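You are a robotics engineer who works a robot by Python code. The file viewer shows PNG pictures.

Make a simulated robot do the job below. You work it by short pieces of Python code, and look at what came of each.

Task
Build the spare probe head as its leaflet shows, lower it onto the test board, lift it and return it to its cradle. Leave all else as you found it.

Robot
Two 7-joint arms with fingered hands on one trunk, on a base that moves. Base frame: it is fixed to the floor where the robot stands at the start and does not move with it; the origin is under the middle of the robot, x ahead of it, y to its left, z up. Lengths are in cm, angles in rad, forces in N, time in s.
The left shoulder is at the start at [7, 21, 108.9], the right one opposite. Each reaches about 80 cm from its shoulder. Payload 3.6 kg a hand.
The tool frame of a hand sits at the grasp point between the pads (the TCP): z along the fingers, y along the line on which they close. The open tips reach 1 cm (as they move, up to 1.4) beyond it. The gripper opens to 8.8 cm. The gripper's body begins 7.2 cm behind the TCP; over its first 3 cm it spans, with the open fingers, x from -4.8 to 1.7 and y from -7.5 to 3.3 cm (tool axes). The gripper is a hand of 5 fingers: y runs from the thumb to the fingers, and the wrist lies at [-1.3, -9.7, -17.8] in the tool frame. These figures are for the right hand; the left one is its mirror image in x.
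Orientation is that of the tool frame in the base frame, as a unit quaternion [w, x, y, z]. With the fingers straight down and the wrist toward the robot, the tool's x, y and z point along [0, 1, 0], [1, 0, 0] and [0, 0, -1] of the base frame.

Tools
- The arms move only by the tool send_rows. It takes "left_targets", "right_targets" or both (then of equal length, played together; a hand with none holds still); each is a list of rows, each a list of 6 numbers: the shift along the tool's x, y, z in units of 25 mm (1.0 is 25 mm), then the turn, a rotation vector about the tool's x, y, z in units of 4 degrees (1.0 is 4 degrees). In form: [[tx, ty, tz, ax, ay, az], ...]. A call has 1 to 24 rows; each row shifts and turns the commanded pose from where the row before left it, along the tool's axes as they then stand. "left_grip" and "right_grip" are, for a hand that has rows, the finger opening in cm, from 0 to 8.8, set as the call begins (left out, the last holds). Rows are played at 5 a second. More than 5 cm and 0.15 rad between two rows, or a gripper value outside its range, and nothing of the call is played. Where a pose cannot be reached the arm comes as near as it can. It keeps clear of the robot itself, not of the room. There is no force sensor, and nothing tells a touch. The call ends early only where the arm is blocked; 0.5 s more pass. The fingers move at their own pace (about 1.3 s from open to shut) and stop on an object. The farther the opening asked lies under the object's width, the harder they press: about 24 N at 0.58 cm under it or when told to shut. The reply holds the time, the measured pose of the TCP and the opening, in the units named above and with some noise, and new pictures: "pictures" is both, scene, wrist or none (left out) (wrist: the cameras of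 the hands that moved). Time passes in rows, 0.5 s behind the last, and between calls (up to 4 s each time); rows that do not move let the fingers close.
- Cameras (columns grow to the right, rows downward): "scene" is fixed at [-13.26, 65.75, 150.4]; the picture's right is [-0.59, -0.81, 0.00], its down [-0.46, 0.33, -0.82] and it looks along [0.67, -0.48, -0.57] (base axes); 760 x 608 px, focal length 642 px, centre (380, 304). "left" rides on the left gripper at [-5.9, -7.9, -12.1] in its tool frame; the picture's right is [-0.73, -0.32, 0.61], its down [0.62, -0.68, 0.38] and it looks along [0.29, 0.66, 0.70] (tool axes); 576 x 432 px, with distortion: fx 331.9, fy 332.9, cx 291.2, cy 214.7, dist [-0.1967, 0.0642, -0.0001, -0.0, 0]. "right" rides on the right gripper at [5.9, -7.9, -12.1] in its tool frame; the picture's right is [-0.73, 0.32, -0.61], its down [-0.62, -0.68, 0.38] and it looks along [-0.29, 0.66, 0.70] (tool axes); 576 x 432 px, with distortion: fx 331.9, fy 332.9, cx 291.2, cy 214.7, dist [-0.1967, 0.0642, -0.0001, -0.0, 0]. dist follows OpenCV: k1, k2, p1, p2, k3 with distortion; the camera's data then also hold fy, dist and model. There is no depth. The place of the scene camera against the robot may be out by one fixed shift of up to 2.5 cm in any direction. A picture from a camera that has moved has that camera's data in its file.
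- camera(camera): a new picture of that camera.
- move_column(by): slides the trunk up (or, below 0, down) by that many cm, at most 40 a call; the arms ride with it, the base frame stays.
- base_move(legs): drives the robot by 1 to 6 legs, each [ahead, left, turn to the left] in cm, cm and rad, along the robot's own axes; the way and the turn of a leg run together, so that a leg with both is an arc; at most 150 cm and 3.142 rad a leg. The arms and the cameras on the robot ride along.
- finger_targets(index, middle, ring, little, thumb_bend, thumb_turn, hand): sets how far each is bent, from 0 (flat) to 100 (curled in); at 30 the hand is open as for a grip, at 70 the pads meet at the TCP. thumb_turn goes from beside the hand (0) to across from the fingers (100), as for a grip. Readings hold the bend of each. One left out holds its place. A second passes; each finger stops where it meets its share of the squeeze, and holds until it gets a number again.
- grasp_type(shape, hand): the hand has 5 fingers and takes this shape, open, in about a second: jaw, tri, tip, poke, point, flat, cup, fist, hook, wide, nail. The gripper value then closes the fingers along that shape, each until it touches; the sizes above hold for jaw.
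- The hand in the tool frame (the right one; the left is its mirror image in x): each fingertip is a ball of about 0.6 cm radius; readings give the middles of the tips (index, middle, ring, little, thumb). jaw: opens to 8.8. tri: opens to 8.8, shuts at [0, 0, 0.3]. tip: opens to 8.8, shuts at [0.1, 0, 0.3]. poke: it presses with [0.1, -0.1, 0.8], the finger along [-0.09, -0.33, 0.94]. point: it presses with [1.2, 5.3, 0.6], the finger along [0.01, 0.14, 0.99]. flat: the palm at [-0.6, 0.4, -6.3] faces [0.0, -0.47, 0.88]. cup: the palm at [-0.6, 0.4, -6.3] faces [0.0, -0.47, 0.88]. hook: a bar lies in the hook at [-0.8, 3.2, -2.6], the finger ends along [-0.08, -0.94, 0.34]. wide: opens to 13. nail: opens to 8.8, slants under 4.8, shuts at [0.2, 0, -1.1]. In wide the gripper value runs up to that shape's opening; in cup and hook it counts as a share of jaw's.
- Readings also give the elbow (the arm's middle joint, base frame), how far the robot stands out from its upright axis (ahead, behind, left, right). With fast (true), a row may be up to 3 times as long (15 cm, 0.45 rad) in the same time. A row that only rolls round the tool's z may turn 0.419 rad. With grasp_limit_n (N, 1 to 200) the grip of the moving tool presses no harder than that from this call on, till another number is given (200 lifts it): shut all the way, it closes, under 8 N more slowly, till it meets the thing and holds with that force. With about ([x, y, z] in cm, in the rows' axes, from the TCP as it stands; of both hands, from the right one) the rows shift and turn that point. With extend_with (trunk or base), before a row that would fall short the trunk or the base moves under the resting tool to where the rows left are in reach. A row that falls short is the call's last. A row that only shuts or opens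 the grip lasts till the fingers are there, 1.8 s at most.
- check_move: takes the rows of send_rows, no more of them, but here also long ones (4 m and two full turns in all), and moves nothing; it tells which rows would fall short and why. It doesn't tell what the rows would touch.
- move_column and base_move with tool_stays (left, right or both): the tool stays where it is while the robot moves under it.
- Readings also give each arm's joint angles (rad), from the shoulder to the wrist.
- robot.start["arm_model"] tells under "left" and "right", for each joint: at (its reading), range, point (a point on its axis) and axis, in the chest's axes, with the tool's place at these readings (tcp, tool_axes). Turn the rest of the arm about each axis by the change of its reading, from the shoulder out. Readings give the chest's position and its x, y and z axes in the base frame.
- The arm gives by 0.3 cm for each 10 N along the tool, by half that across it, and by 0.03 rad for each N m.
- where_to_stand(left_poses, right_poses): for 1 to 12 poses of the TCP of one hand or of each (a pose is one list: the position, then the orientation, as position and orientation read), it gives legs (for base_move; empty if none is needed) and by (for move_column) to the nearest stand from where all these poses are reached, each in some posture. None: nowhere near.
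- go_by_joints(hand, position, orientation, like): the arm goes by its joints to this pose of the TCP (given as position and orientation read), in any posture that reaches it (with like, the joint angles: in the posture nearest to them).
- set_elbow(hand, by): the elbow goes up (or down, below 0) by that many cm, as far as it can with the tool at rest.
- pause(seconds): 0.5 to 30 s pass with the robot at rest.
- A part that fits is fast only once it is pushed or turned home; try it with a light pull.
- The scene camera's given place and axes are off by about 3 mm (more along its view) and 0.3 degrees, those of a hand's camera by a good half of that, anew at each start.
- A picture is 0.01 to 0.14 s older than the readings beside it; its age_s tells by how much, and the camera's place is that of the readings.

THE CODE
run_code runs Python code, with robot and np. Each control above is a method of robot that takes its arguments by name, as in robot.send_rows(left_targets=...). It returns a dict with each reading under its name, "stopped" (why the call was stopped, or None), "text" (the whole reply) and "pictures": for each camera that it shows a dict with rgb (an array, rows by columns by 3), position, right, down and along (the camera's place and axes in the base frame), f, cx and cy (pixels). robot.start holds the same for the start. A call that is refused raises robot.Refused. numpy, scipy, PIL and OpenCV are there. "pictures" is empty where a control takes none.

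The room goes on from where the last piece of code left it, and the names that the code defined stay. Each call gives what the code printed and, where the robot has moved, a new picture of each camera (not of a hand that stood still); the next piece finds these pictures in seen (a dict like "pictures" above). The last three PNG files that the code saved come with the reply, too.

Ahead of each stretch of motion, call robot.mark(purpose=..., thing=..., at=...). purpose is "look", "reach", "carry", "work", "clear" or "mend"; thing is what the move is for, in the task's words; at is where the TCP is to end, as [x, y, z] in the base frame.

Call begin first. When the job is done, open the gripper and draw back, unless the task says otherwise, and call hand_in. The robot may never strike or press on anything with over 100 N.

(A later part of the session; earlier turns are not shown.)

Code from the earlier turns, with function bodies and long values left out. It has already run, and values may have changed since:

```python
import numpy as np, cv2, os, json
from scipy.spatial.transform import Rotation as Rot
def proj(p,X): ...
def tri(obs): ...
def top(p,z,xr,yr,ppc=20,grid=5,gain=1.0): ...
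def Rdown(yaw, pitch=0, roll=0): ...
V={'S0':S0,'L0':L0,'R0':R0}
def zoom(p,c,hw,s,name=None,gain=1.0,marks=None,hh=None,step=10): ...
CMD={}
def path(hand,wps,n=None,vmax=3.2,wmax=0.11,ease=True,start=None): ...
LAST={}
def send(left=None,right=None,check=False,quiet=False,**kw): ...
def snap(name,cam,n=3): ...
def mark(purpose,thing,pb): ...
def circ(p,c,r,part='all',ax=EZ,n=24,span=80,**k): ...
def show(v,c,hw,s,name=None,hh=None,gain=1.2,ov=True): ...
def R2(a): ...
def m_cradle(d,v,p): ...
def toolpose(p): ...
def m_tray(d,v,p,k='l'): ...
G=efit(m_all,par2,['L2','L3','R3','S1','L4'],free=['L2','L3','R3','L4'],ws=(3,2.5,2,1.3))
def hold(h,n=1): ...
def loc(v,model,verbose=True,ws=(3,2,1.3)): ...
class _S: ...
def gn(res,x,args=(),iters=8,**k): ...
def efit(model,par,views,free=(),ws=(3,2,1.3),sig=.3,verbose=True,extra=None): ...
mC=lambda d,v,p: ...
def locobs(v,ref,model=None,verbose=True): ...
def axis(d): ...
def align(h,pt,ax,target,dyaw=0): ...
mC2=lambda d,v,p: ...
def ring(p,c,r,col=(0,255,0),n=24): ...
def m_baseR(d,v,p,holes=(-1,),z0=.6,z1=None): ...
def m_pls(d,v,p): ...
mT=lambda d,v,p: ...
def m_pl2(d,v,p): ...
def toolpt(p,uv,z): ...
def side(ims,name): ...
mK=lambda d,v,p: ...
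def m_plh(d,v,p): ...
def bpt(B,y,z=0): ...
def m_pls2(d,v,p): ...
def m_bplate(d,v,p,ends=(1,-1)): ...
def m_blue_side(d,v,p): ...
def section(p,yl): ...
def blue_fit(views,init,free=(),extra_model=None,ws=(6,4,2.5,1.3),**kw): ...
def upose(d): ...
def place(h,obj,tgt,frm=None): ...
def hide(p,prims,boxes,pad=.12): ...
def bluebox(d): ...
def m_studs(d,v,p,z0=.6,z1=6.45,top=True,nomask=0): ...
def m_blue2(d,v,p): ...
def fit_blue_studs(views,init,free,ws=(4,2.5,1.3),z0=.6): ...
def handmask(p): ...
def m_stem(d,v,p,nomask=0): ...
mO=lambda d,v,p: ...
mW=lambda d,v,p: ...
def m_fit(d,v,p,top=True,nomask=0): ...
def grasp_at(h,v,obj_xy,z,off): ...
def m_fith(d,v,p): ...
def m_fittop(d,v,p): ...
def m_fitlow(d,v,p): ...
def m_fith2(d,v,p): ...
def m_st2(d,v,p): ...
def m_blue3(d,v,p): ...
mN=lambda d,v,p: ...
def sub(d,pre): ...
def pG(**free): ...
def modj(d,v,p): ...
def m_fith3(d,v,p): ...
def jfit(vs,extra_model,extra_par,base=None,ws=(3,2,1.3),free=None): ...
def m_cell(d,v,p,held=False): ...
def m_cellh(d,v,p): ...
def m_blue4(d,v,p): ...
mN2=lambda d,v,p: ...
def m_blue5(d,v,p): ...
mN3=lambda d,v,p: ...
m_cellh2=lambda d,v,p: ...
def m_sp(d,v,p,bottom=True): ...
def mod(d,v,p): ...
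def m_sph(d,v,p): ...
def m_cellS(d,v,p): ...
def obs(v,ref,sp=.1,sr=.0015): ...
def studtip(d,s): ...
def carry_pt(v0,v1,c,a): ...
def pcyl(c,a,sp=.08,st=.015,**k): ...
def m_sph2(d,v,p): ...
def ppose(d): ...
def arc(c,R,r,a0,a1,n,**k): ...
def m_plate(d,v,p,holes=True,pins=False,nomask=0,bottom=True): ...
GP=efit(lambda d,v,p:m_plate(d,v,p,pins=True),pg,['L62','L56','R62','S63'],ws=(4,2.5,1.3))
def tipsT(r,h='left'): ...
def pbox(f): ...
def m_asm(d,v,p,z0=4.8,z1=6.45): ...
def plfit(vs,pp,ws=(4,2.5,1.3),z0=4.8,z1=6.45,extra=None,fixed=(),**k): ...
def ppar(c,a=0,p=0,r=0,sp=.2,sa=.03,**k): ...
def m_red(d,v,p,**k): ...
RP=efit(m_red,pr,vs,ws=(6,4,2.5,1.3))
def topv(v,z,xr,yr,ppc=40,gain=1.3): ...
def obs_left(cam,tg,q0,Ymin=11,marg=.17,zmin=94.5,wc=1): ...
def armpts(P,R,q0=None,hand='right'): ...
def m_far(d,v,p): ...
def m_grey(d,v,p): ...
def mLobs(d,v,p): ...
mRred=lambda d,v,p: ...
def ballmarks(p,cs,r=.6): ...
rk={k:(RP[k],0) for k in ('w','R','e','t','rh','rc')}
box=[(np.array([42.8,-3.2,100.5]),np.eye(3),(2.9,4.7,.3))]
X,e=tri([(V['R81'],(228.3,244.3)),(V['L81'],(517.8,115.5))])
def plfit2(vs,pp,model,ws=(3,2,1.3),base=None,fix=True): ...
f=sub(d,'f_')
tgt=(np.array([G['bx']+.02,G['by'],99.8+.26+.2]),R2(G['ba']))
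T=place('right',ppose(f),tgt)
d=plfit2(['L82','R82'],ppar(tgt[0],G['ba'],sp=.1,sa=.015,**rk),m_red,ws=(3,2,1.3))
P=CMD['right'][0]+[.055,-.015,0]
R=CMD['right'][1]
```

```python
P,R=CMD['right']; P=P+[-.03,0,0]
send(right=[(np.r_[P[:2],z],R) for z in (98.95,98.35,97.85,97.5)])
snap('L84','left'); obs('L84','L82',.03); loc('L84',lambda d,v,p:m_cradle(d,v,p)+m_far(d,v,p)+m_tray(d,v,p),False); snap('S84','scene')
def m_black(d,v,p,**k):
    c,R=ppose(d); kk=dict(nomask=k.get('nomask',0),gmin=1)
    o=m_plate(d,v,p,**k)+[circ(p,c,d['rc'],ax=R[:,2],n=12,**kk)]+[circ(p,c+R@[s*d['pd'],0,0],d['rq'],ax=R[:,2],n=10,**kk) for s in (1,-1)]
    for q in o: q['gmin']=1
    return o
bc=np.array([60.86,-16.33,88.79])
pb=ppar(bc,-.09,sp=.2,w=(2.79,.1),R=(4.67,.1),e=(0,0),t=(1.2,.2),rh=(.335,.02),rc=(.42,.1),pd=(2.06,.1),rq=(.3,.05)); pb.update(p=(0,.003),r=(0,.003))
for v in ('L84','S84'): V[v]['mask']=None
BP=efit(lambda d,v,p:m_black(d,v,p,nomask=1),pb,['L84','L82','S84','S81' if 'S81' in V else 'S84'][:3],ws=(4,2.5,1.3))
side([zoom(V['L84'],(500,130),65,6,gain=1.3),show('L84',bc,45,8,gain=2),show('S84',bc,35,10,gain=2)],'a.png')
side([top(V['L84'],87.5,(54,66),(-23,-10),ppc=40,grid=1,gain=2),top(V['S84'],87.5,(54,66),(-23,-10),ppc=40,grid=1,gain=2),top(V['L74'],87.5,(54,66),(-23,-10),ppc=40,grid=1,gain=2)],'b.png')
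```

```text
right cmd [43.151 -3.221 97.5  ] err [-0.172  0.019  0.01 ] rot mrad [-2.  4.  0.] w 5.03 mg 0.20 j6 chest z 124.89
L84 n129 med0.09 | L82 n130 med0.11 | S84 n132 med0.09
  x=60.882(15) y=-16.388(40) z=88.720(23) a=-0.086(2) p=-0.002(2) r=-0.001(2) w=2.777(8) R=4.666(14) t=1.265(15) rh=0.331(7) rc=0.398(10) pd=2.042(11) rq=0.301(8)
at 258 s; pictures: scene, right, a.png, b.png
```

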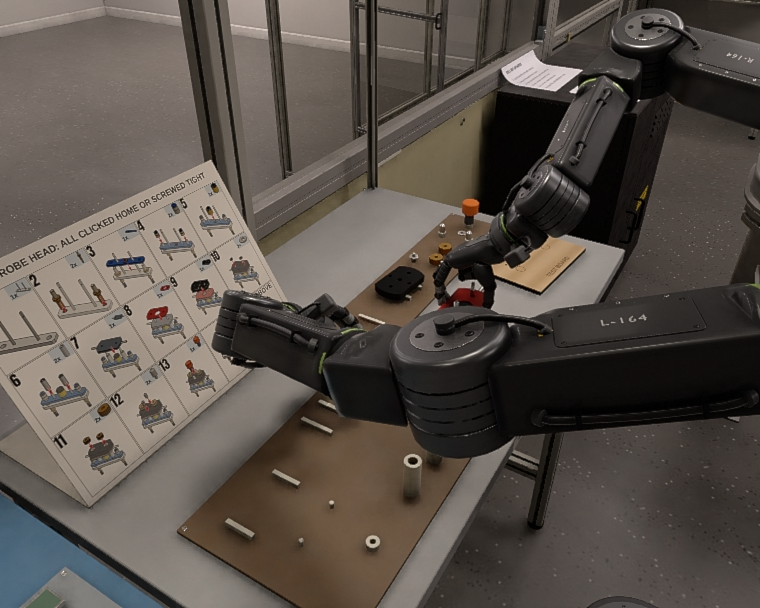

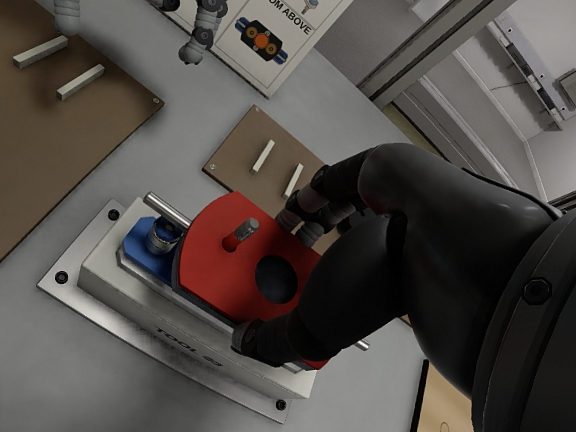

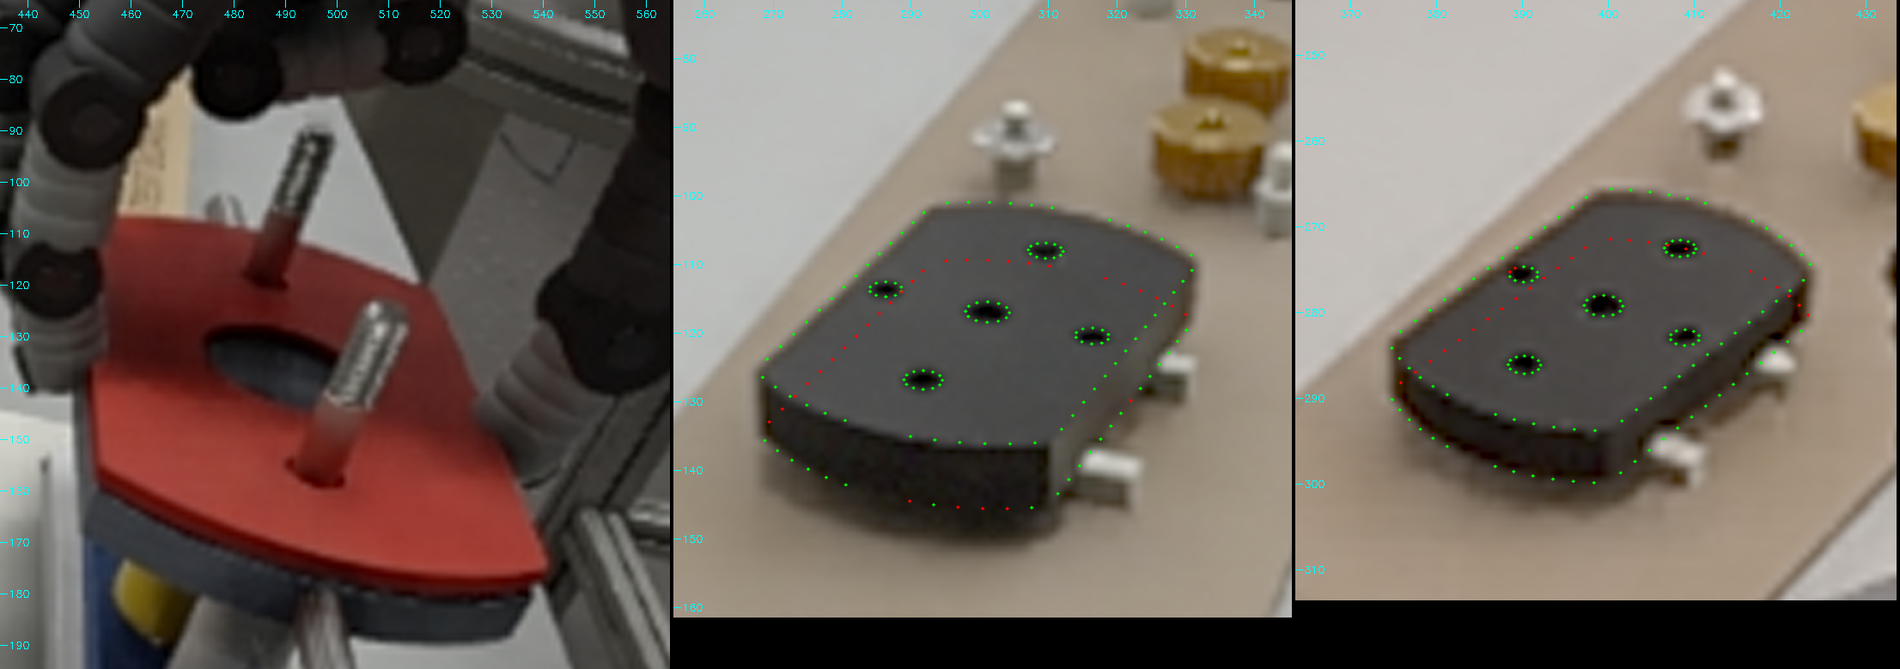

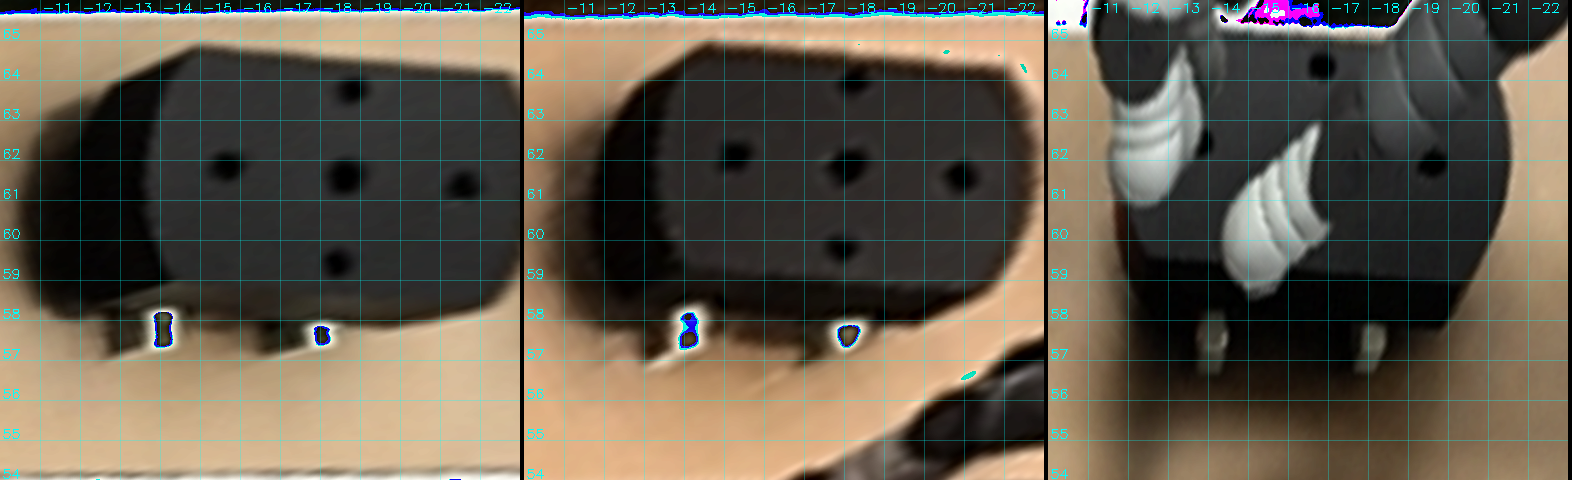

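```python
P,R=CMD['right']; Rb=Rdown(np.degrees(BP['a'])); bcen=ppose(BP)[0]
H=np.r_[bcen[:2],91.0]+[.2,-.05,0]
mark('reach','black plate',H)
P1=P+[0,0,.7]
rows=[(P,R),(P1,R)]+path('right',[P1+[0,0,2.0],P1+[1.5,-.5,3.5],(np.array([53,-9.5,100.]),Rdown(-2)),(np.array([60.2,-15.6,94.]),Rb),(H,Rb)],start=(P1,R),n=16)
send(right=rows,right_grip=6.5)
snap('R85','right'); snap('L85','left'); obs('L85','L82',.05)
RS=dict(RP,x=42.75,y=-3.22,z=97.38,a=.011,p=0,r=0)
d=plfit2(['L85'],ppar((42.75,-3.22,97.38),.011,sp=.05,sa=.01,**rk),m_red,fix=False,base=lambda d,v,p:hide(p,m_asm(d,v,p,z0=5.7),[pbox(GP)])+m_far(d,v,p))
mRblk=lambda d,v,p:m_far(d,v,p)+m_black(BP,v,p,nomask=0)
V['R85']['mask']=None
side([zoom(V['R85'],(260,270),130,3.5,gain=1.8,marks=[proj(V['R85'],np.vstack([q['P'] for q in m_black(BP,'R85',V['R85'])]))]),show('L85',(42.8,-3.2,97.5),65,7)],'a.png')
```

```text
right cmd [ 61.082 -16.438  91.   ] err [-0.143  0.095  0.03 ] rot mrad [ 0. -0.  3.] w 6.59 mg 0.49 j3 chest z 125.1
L85 n316 med0.10
  bx=42.767(20) by=-3.219(37) ba=0.010(1) ux=42.702(17) uy=-3.198(18) ua=-0.003(4) bp=-0.000(3) br=-0.001(3) f_x=42.737(14) f_y=-3.261(29) f_z=97.441(18) f_a=0.008(2) f_p=-0.002(2) f_r=0.002(1)
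   L85 dpose [ 0.028 -0.021  0.029] [0.7 0.5 0.9]
L hole bottom - stud tip [-0.022 -0.048 -2.612]
R hole bottom - stud tip [-0.033 -0.048 -2.627]
at 263 s; pictures: scene, right, a.png
```

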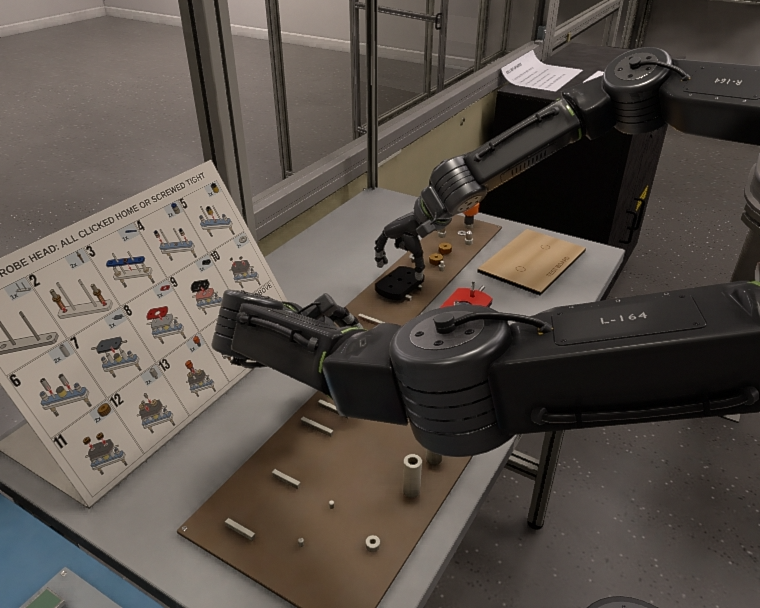

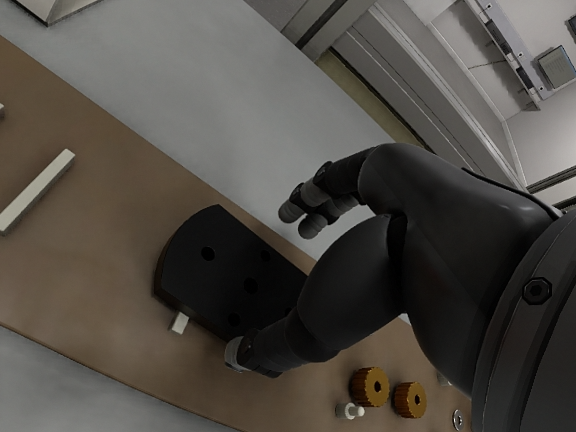

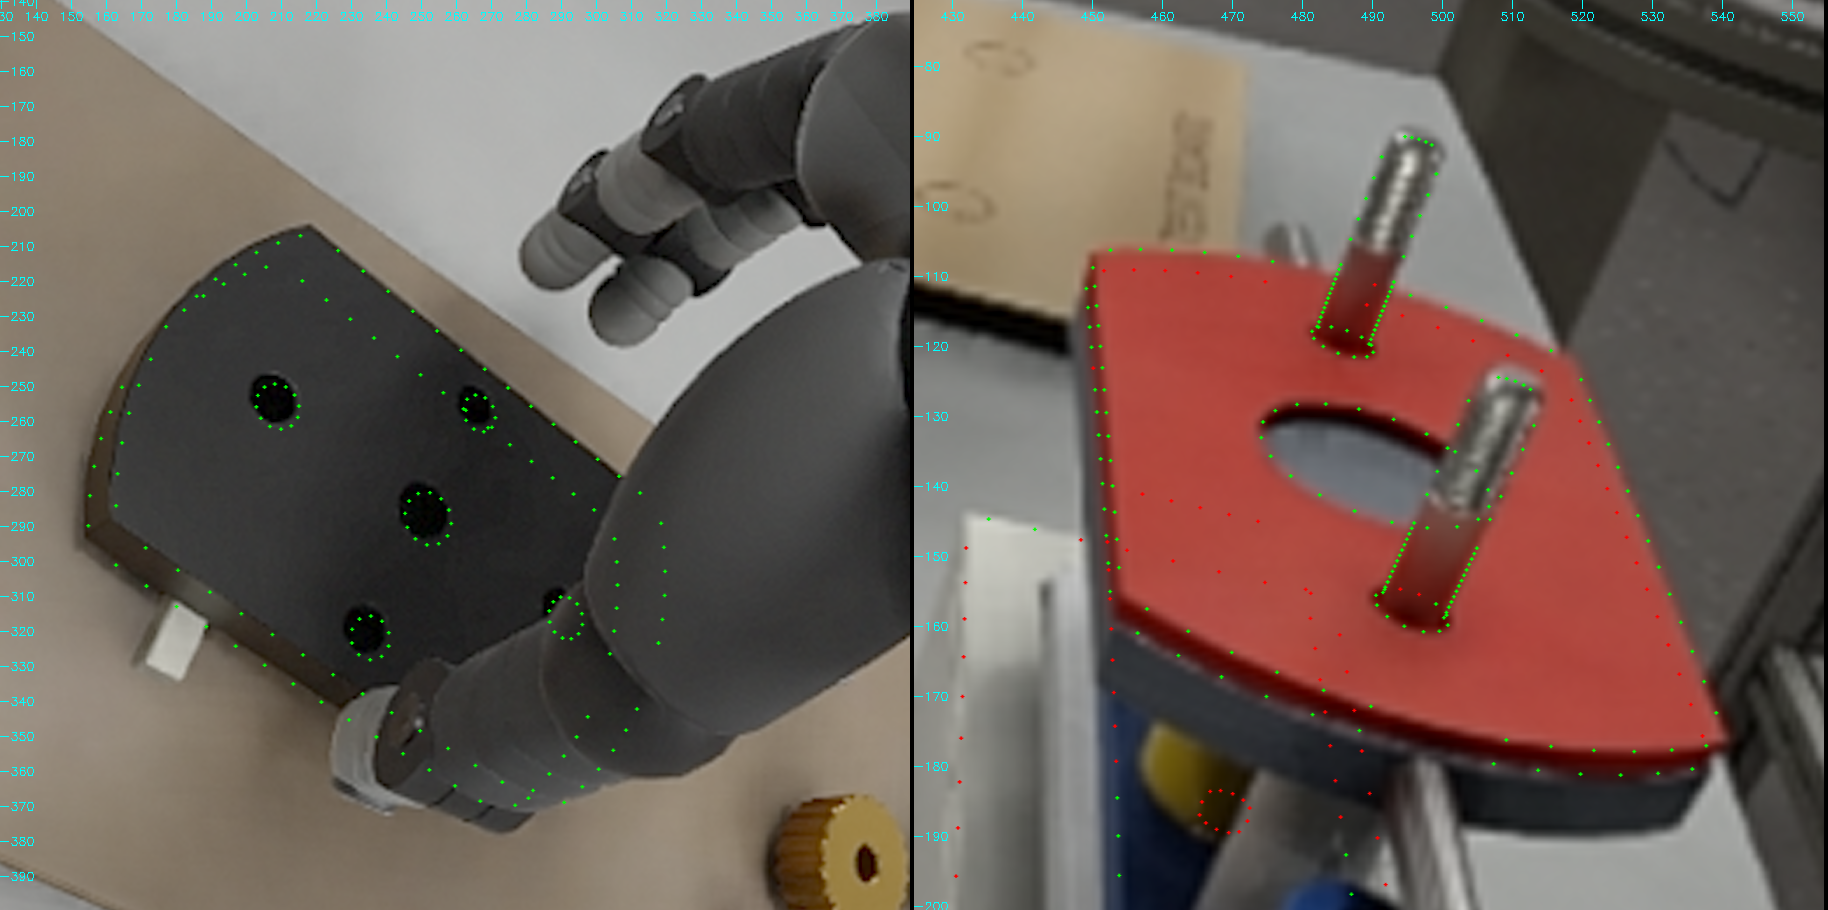

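```python
RS.update({k:d['f_'+k] for k in 'xyza'}); RS['t']=.3
V['R85']['mask']=handmask(V['R85'])
M=np.zeros((432,576),np.uint8); cv2.fillPoly(M,[np.array([(215,380),(222,335),(262,322),(295,300),(300,270),(330,235),(275,225),(280,170),(380,135),(576,190),(576,432),(465,432),(400,335),(320,375),(280,385)],np.int32)],1); RMASK=M>0
V['R85']['mask']=RMASK
par={k:(x,0) for k,x in G.items()}; par.update({'f_'+k:v for k,v in dict(pb,x=(BP['x'],.1),y=(BP['y'],.1),z=(88.75,.05),a=(BP['a'],.01)).items()})
d=efit(lambda d,v,p:m_black(sub(d,'f_'),v,p,nomask=p['cam']!='right')+(m_far(d,v,p) if p['cam']=='right' else []),par,['R85','L84','L82','S84'],free=['R85'],ws=(4,2.5,1.3)); BP=sub(d,'f_'); bcen=ppose(BP)[0]
P,R=toolpose(V['R85']); o=(bcen-P)@R; print(P,o)
Pg=CMD['right'][0]+Rb@[o[0]+.03,o[1],0]; Pg[2]=88.45-(P[2]-CMD['right'][0][2]); print(Pg)
assert np.linalg.norm(o[:2])<.5
mark('reach','black plate',Pg)
send(right=path('right',[Pg],n=4),quiet=True)
send(right=hold('right',3),right_grip=4.6,grasp_limit_n=18)
mark('carry','black plate onto the studs',(42.8,-3.2,98.4))
send(right=[(Pg+[0,0,dz],Rb) for dz in (.3,1.0,2.2)])
snap('R86','right'); snap('L86','left'); obs('L86','L85',.05)
side([zoom(V['R86'],(270,280),110,4,gain=1.8),zoom(V['L86'],(300,100),55,8,gain=1.6)],'a.png'); print(LAST['right_fingertips'])
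```

```text
R85 n102 med0.23 | L84 n129 med0.12 | L82 n132 med0.13 | S84 n132 med0.10
  f_x=60.863(12) f_y=-16.346(31) f_z=88.746(18) f_a=-0.086(2) f_p=-0.001(2) f_r=0.001(1) f_w=2.785(6) f_R=4.680(8) f_t=1.253(13) f_rh=0.352(5) f_rc=0.417(7) f_pd=2.044(8) f_rq=0.321(5)
   R85 dpose [-0.095 -0.079  0.066] [ 0.8  0.2 -0.9]
[ 60.895 -16.487  91.044] [ 0.136 -0.04   2.298]
[ 61.056 -16.269  88.406]
right cmd [ 61.056 -16.269  88.406] err [-0.015  0.121  0.124] rot mrad [ 0. -0.  1.] w 5.06 mg 0.50 j3 chest z 125.1
right cmd [ 61.056 -16.269  90.606] err [-0.071  0.09   0.124] rot mrad [0. 0. 1.] w 4.99 mg 0.48 j3 chest z 125.12
[[0.72, 3.09, 0.39], [-0.74, 3.27, 0.28], [-2.11, -0.4, -5.41], [-3.13, -0.36, -5.91], [-0.04, -3.24, 0.31]]
at 267 s; pictures: scene, right, a.png
```

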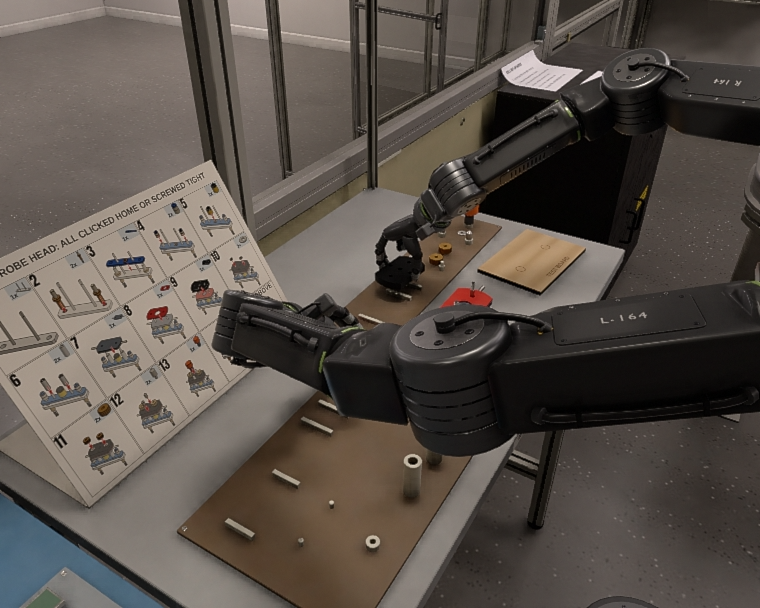

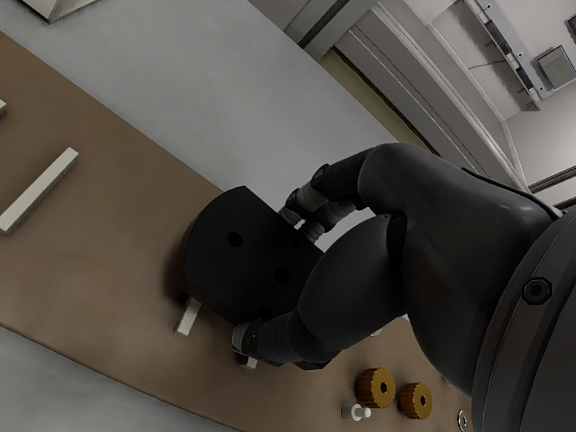

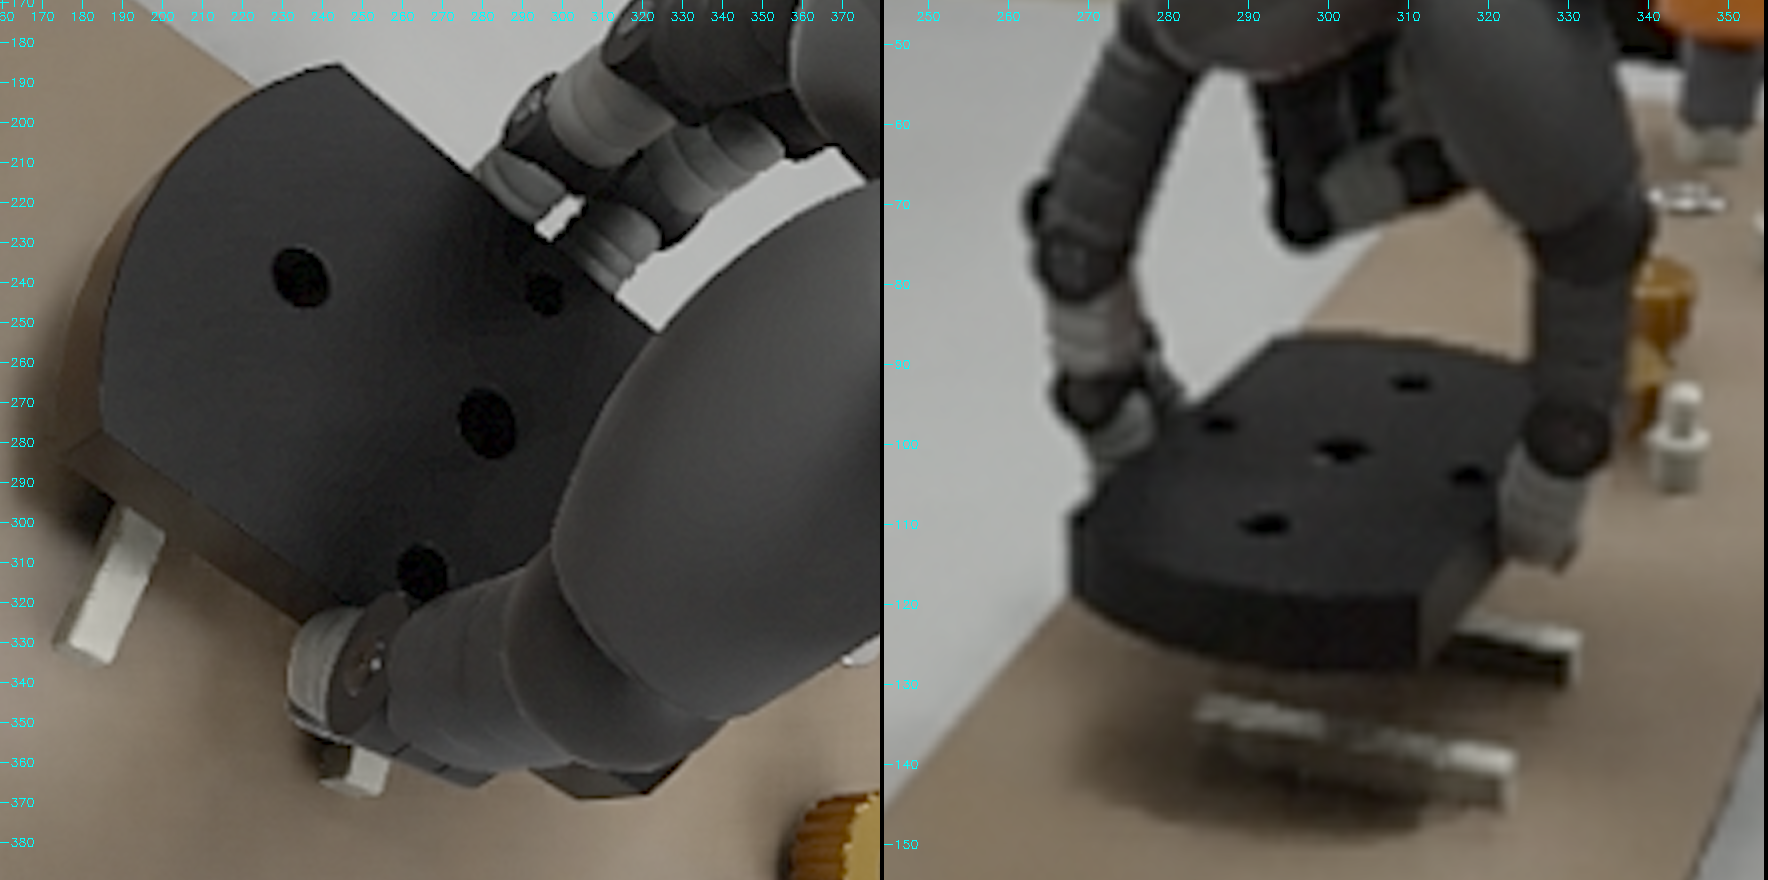

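```python
bk={k:(BP[k],0) for k in ('w','R','e','t','rh','rc','pd','rq')}
V['R86']['mask']=RMASK; loc('L86',lambda d,v,p:m_cradle(d,v,p)+m_far(d,v,p)+m_tray(d,v,p)+m_red(RS,v,p),False); V['L86']['mask']=None
par={k:(x,0) for k,x in G.items()}; par.update({'f_'+k:v for k,v in ppar(bcen+[-.1,0,2.2],BP['a'],sp=.15,**bk).items()})
d=efit(lambda d,v,p:m_black(sub(d,'f_'),v,p,nomask=p['cam']!='right')+(m_far(d,v,p) if p['cam']=='right' else []),par,['R86','L86'],free=['R86'],ws=(4,2.5,1.3)); f=sub(d,'f_')
P,R=toolpose(V['R86']); c,Rp=ppose(f); print((c-P)@R,Rot.from_matrix(Rp@R2(-np.radians(0))).as_euler('ZYX'))
tgt=(np.array([G['bx']+.19,G['by'],99.8+1.25+.45]),R2(G['ba']))
H,RH=place('right',(c,Rp),tgt,frm=(P,R)); print(H,Rot.from_matrix(RH@Rdown(0).T).as_rotvec())
rows=path('right',[np.array([60.3,-15.6,95.]),(np.array([53,-10,101.3]),Rdown(-2)),(H+[1.4,-.8,.7],RH),(H,RH)],n=17)
send(right=rows)
snap('R87','right'); snap('L87','left'); obs('L87','L85',.05)
def mLobs(d,v,p): return hide(p,m_asm(d,v,p,z0=5.7),[pbox(GP),pbox(RS)])+m_plate(RS,v,p,holes=False,bottom=False)+m_far(d,v,p)
box=[(np.array([42.8,-3.2,100.9]),np.eye(3),(2.9,4.7,.7))]
loc('L87',lambda d,v,p:hide(p,mLobs(d,v,p),box))
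def locR(v,model,ws=(4,2.5,1.3)):
    V[v]['mask']=RMASK; efit(model,{k:(x,0) for k,x in G.items()},[v],free=[v],ws=ws); P,R=toolpose(V[v]); print('   tool',P,'-cmd',P-V[v]['cmd'][0]); return P,R
P1,R1=locR('R87',lambda d,v,p:hide(p,mLobs(d,v,p),box))
Q=R1@R.T; c1=P1+Q@(c-P); e=Rot.from_matrix(Q@Rp).as_euler('ZYX')
def plfit3(vs,pp,model,ws=(3,2,1.3)):
    for v in vs: V[v]['mask']=RMASK if V[v]['cam']=='right' else handmask(V[v])
    def mod(d,v,p):
        f=sub(d,'f_'); return model(f,v,p)+hide(p,mLobs(d,v,p),[pbox(f)])
    par=pG(**{'f_'+k_:v for k_,v in pp.items()}); par.update(bx=(G['bx'],.015),by=(G['by'],.015),ba=(G['ba'],.002),bp=(0,.001),br=(0,.001))
    d=efit(mod,par,vs,free=vs,ws=ws); f=sub(d,'f_'); c,R=ppose(f)
    for s,nm in ((1,'L'),(-1,'R')): print(nm,'hole bottom - stud tip',c+R@[0,s*2.8,-f['t']]-studtip(d,s))
    return d
d=plfit3(['L87','R87'],ppar(c1,*e,sp=.1,sa=.015,**bk),m_black,ws=(4,2.5,1.3))
side([show('R87',(230,270),110,4,gain=1.7),show('L87',(42.8,-3.2,99.8),65,7,gain=1.6),],'a.png')
```

```text
R86 n87 med0.18 | L86 n122 med0.12
  f_x=60.835(14) f_y=-16.268(43) f_z=90.975(21) f_a=-0.085(2) f_p=0.003(3) f_r=0.003(2)
   R86 dpose [-0.176 -0.025  0.058] [ 1.5  1.6 -0.8]
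[-0.051 -0.054 -0.238] [-0.085  0.003  0.003]
[ 43.016  -3.173 101.262] [-0.    0.    0.01]
right cmd [ 43.016  -3.173 101.262] err [-0.071  0.147  0.098] rot mrad [-7. -0.  0.] w 4.87 mg 0.18 j6 chest z 124.9
L87 n179 med0.18
   L87 dpose [-0.003  0.058 -0.028] [-0.9  0.3  0.1]
   tool [51.944 11.034 95.554] -cmd [-0.138 -0.152 -0.157] [-5.1  0.3 -4.5]
R87 n107 med0.19
   R87 dpose [0.035 0.09  0.03 ] [-0.1  4.6 -1.3]
   tool [ 42.886  -3.104 101.307] -cmd [-0.13   0.068  0.044]
L87 n304 med0.14 | R87 n181 med0.14
  bx=42.775(10) by=-3.223(14) ba=0.010(2) ux=42.682(14) uy=-3.195(9) ua=-0.006(3) bp=0.000(1) br=-0.000(1) f_x=42.750(8) f_y=-3.168(12) f_z=101.526(7) f_a=0.003(2) f_p=0.002(1) f_r=-0.002(1)
   L87 dpose [0.009 0.054 0.009] [-0.2  0.4 -0.1]
   R87 dpose [-0.086  0.08  -0.026] [-0.1  0.3 -1.1]
L hole bottom - stud tip [-0.008  0.051  0.467]
R hole bottom - stud tip [-0.047  0.051  0.48 ]
at 271 s; pictures: scene, right, a.png
```

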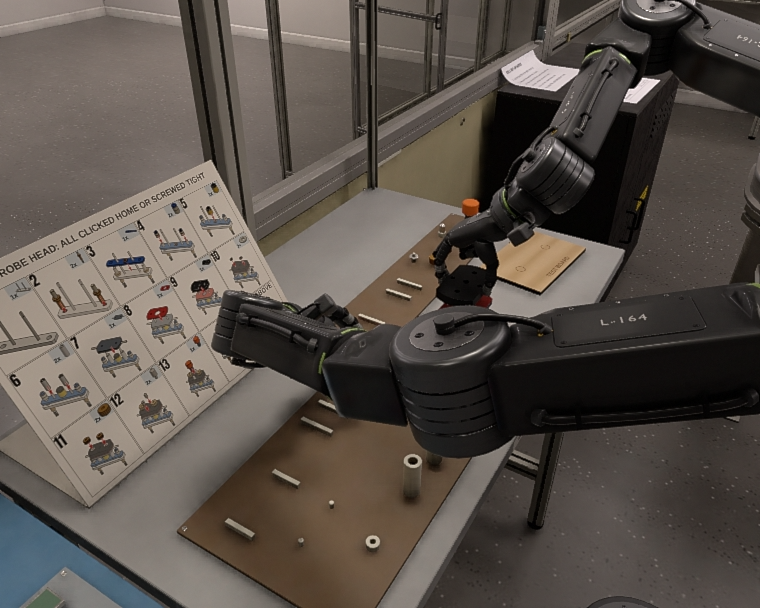

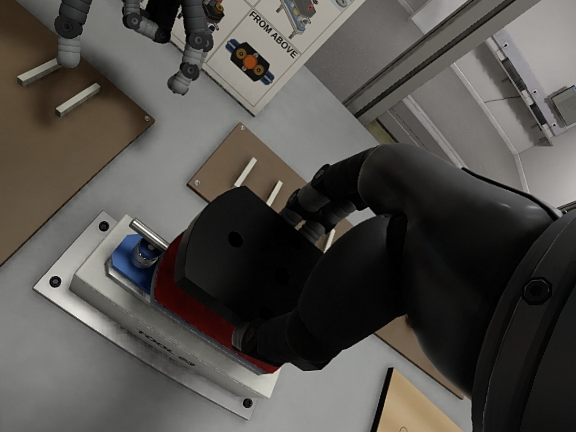

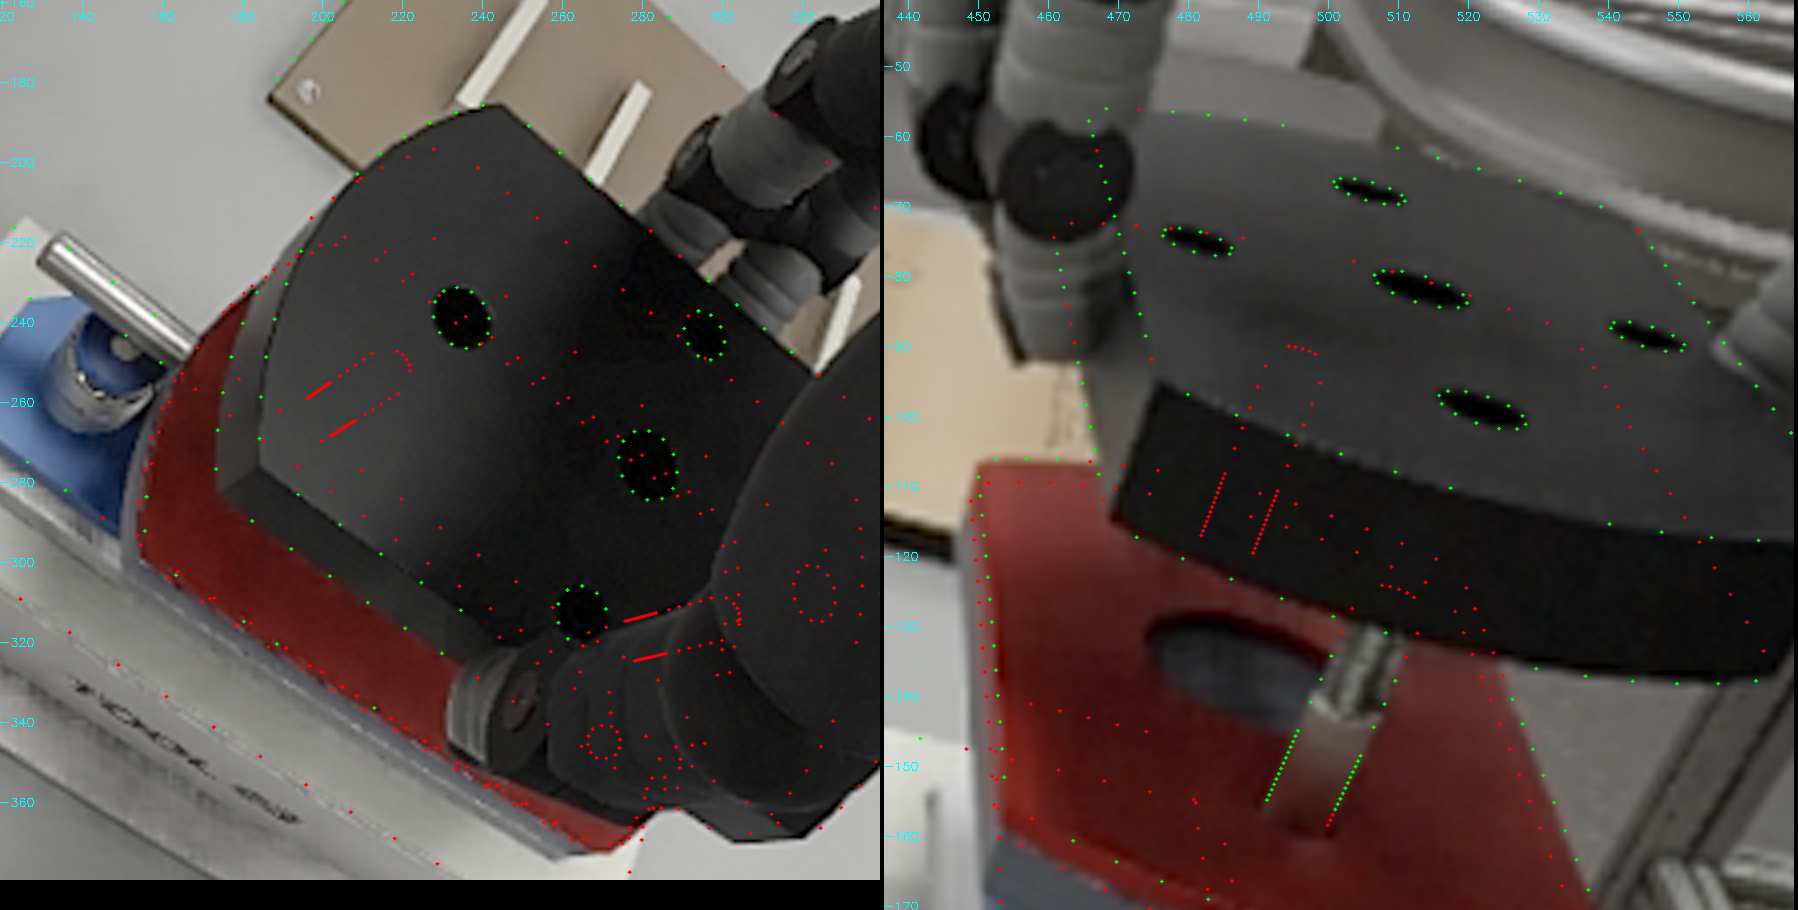

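```python
f=sub(d,'f_')
P,R=place('right',ppose(f),(np.array([d['bx']+.01,d['by']-.02,f['z']]),R2(G['ba'])))
send(right=[(P+[0,0,dz],R) for dz in (-.2,-.42,-.65,-.95,-1.35)])
snap('R88','right'); snap('L88','left'); obs('L88','L87',.03)
d=plfit3(['L88','R88'],ppar((42.78,-3.22,f['z']-1.35),G['ba'],sp=.1,sa=.015,**bk),m_black,ws=(5,3,2,1.3))
side([show('R88',(230,270),110,4,gain=1.7),show('L88',(42.8,-3.2,99.8),65,7,gain=1.6),],'a.png')
```

```text
right cmd [43.051 -3.245 99.913] err [-0.01   0.19  -0.123] rot mrad [-3. -1.  2.] w 4.86 mg 0.20 j6 chest z 124.91
L88 n271 med0.14 | R88 n183 med0.16
  bx=42.782(11) by=-3.231(14) ba=0.009(2) ux=42.743(20) uy=-3.200(8) ua=0.004(4) bp=0.000(1) br=0.000(1) f_x=42.760(6) f_y=-3.295(10) f_z=100.172(7) f_a=0.010(2) f_p=-0.004(1) f_r=-0.001(1)
   L88 dpose [-0.019 -0.012 -0.054] [-0.7  0.1  0.4]
   R88 dpose [-0.045  0.031 -0.02 ] [-2.4  1.2 -0. ]
L hole bottom - stud tip [-0.021 -0.062 -0.883]
R hole bottom - stud tip [-0.016 -0.062 -0.878]
at 272 s; pictures: scene, right, a.png
```

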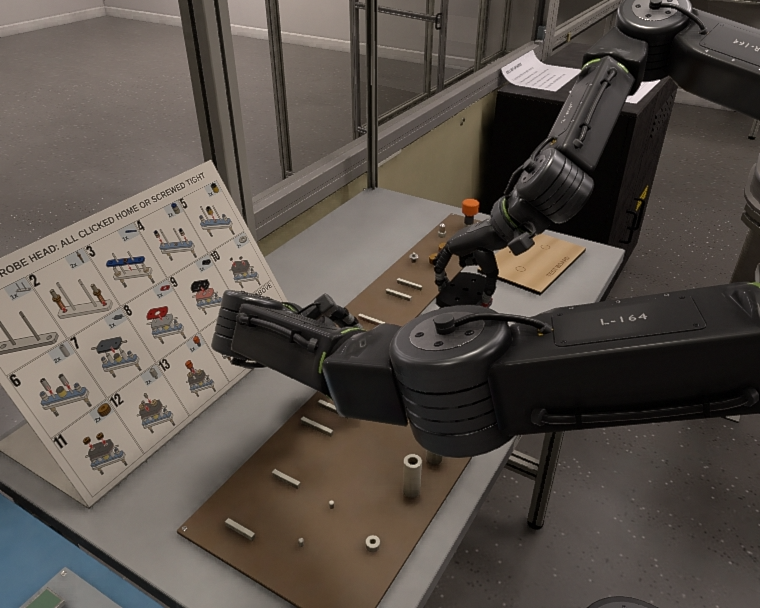

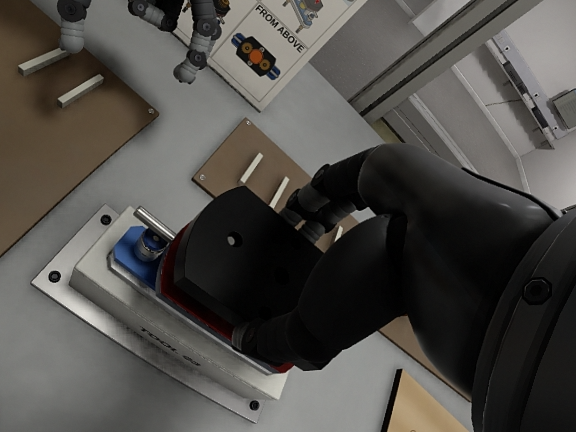

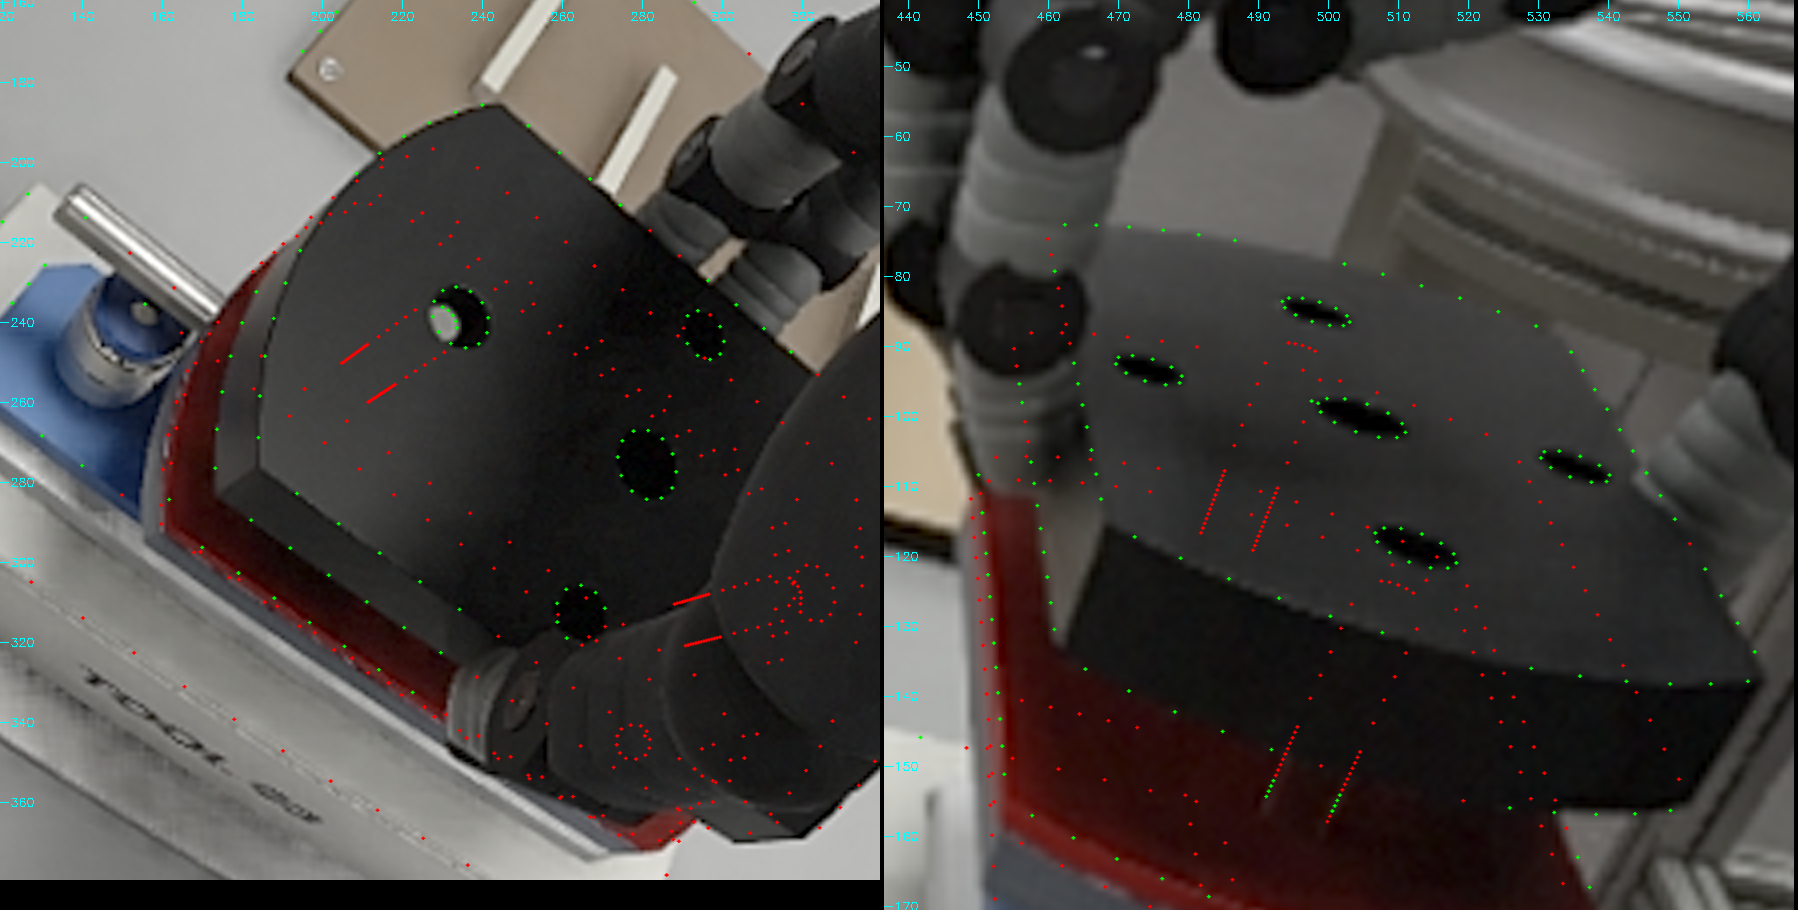

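```python
P,R=CMD['right']; P=P+[.01,.05,0]
send(right=[(P+[0,0,dz],R) for dz in (-.45,-1.0,-1.45,-1.75)])
snap('R89','right'); snap('L89','left'); snap('S89','scene'); obs('L89','L88',.03)
def mLobs(d,v,p): return hide(p,m_asm(d,v,p,z0=7,z1=6),[pbox(GP),pbox(RS)])+m_far(d,v,p)
d=plfit3(['L89','R89'],ppar((42.78,-3.24,98.68),G['ba'],sp=.1,sa=.015,**bk),m_black,ws=(4,2.5,1.3))
side([show('R89',(230,270),110,4,gain=1.7),show('L89',(42.8,-3.2,98.3),65,7,gain=1.6),],'a.png')
side([zoom(V['L89'],(340,65),50,9,gain=1.3),zoom(V['S89'],(445,235),45,10,gain=1.3)],'b.png')
side([zoom(V['R85'],(405,395),70,7,gain=1.3,hh=37),zoom(V['L63'],(385,55),60,7,gain=1.3)],'c.png')
```

```text
right cmd [43.061 -3.195 98.163] err [-0.098  0.161  0.257] rot mrad [-2. -2.  0.] w 4.27 mg 0.20 j6 chest z 124.92
L89 n262 med0.14 | R89 n177 med0.18
  bx=42.788(10) by=-3.217(11) ba=0.010(2) ux=42.711(15) uy=-3.168(8) ua=0.000(4) bp=0.001(1) br=0.000(1) f_x=42.842(9) f_y=-3.151(9) f_z=98.709(8) f_a=0.017(2) f_p=0.008(2) f_r=-0.001(1)
   L89 dpose [-0.037 -0.039  0.031] [-0.1  0.2 -0.4]
   R89 dpose [-0.16  -0.013 -0.012] [-1.4 -0.7 -0.6]
L hole bottom - stud tip [ 0.019  0.064 -2.347]
R hole bottom - stud tip [ 0.061  0.065 -2.342]
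at 274 s; pictures: scene, right, a.png, b.png, c.png
```

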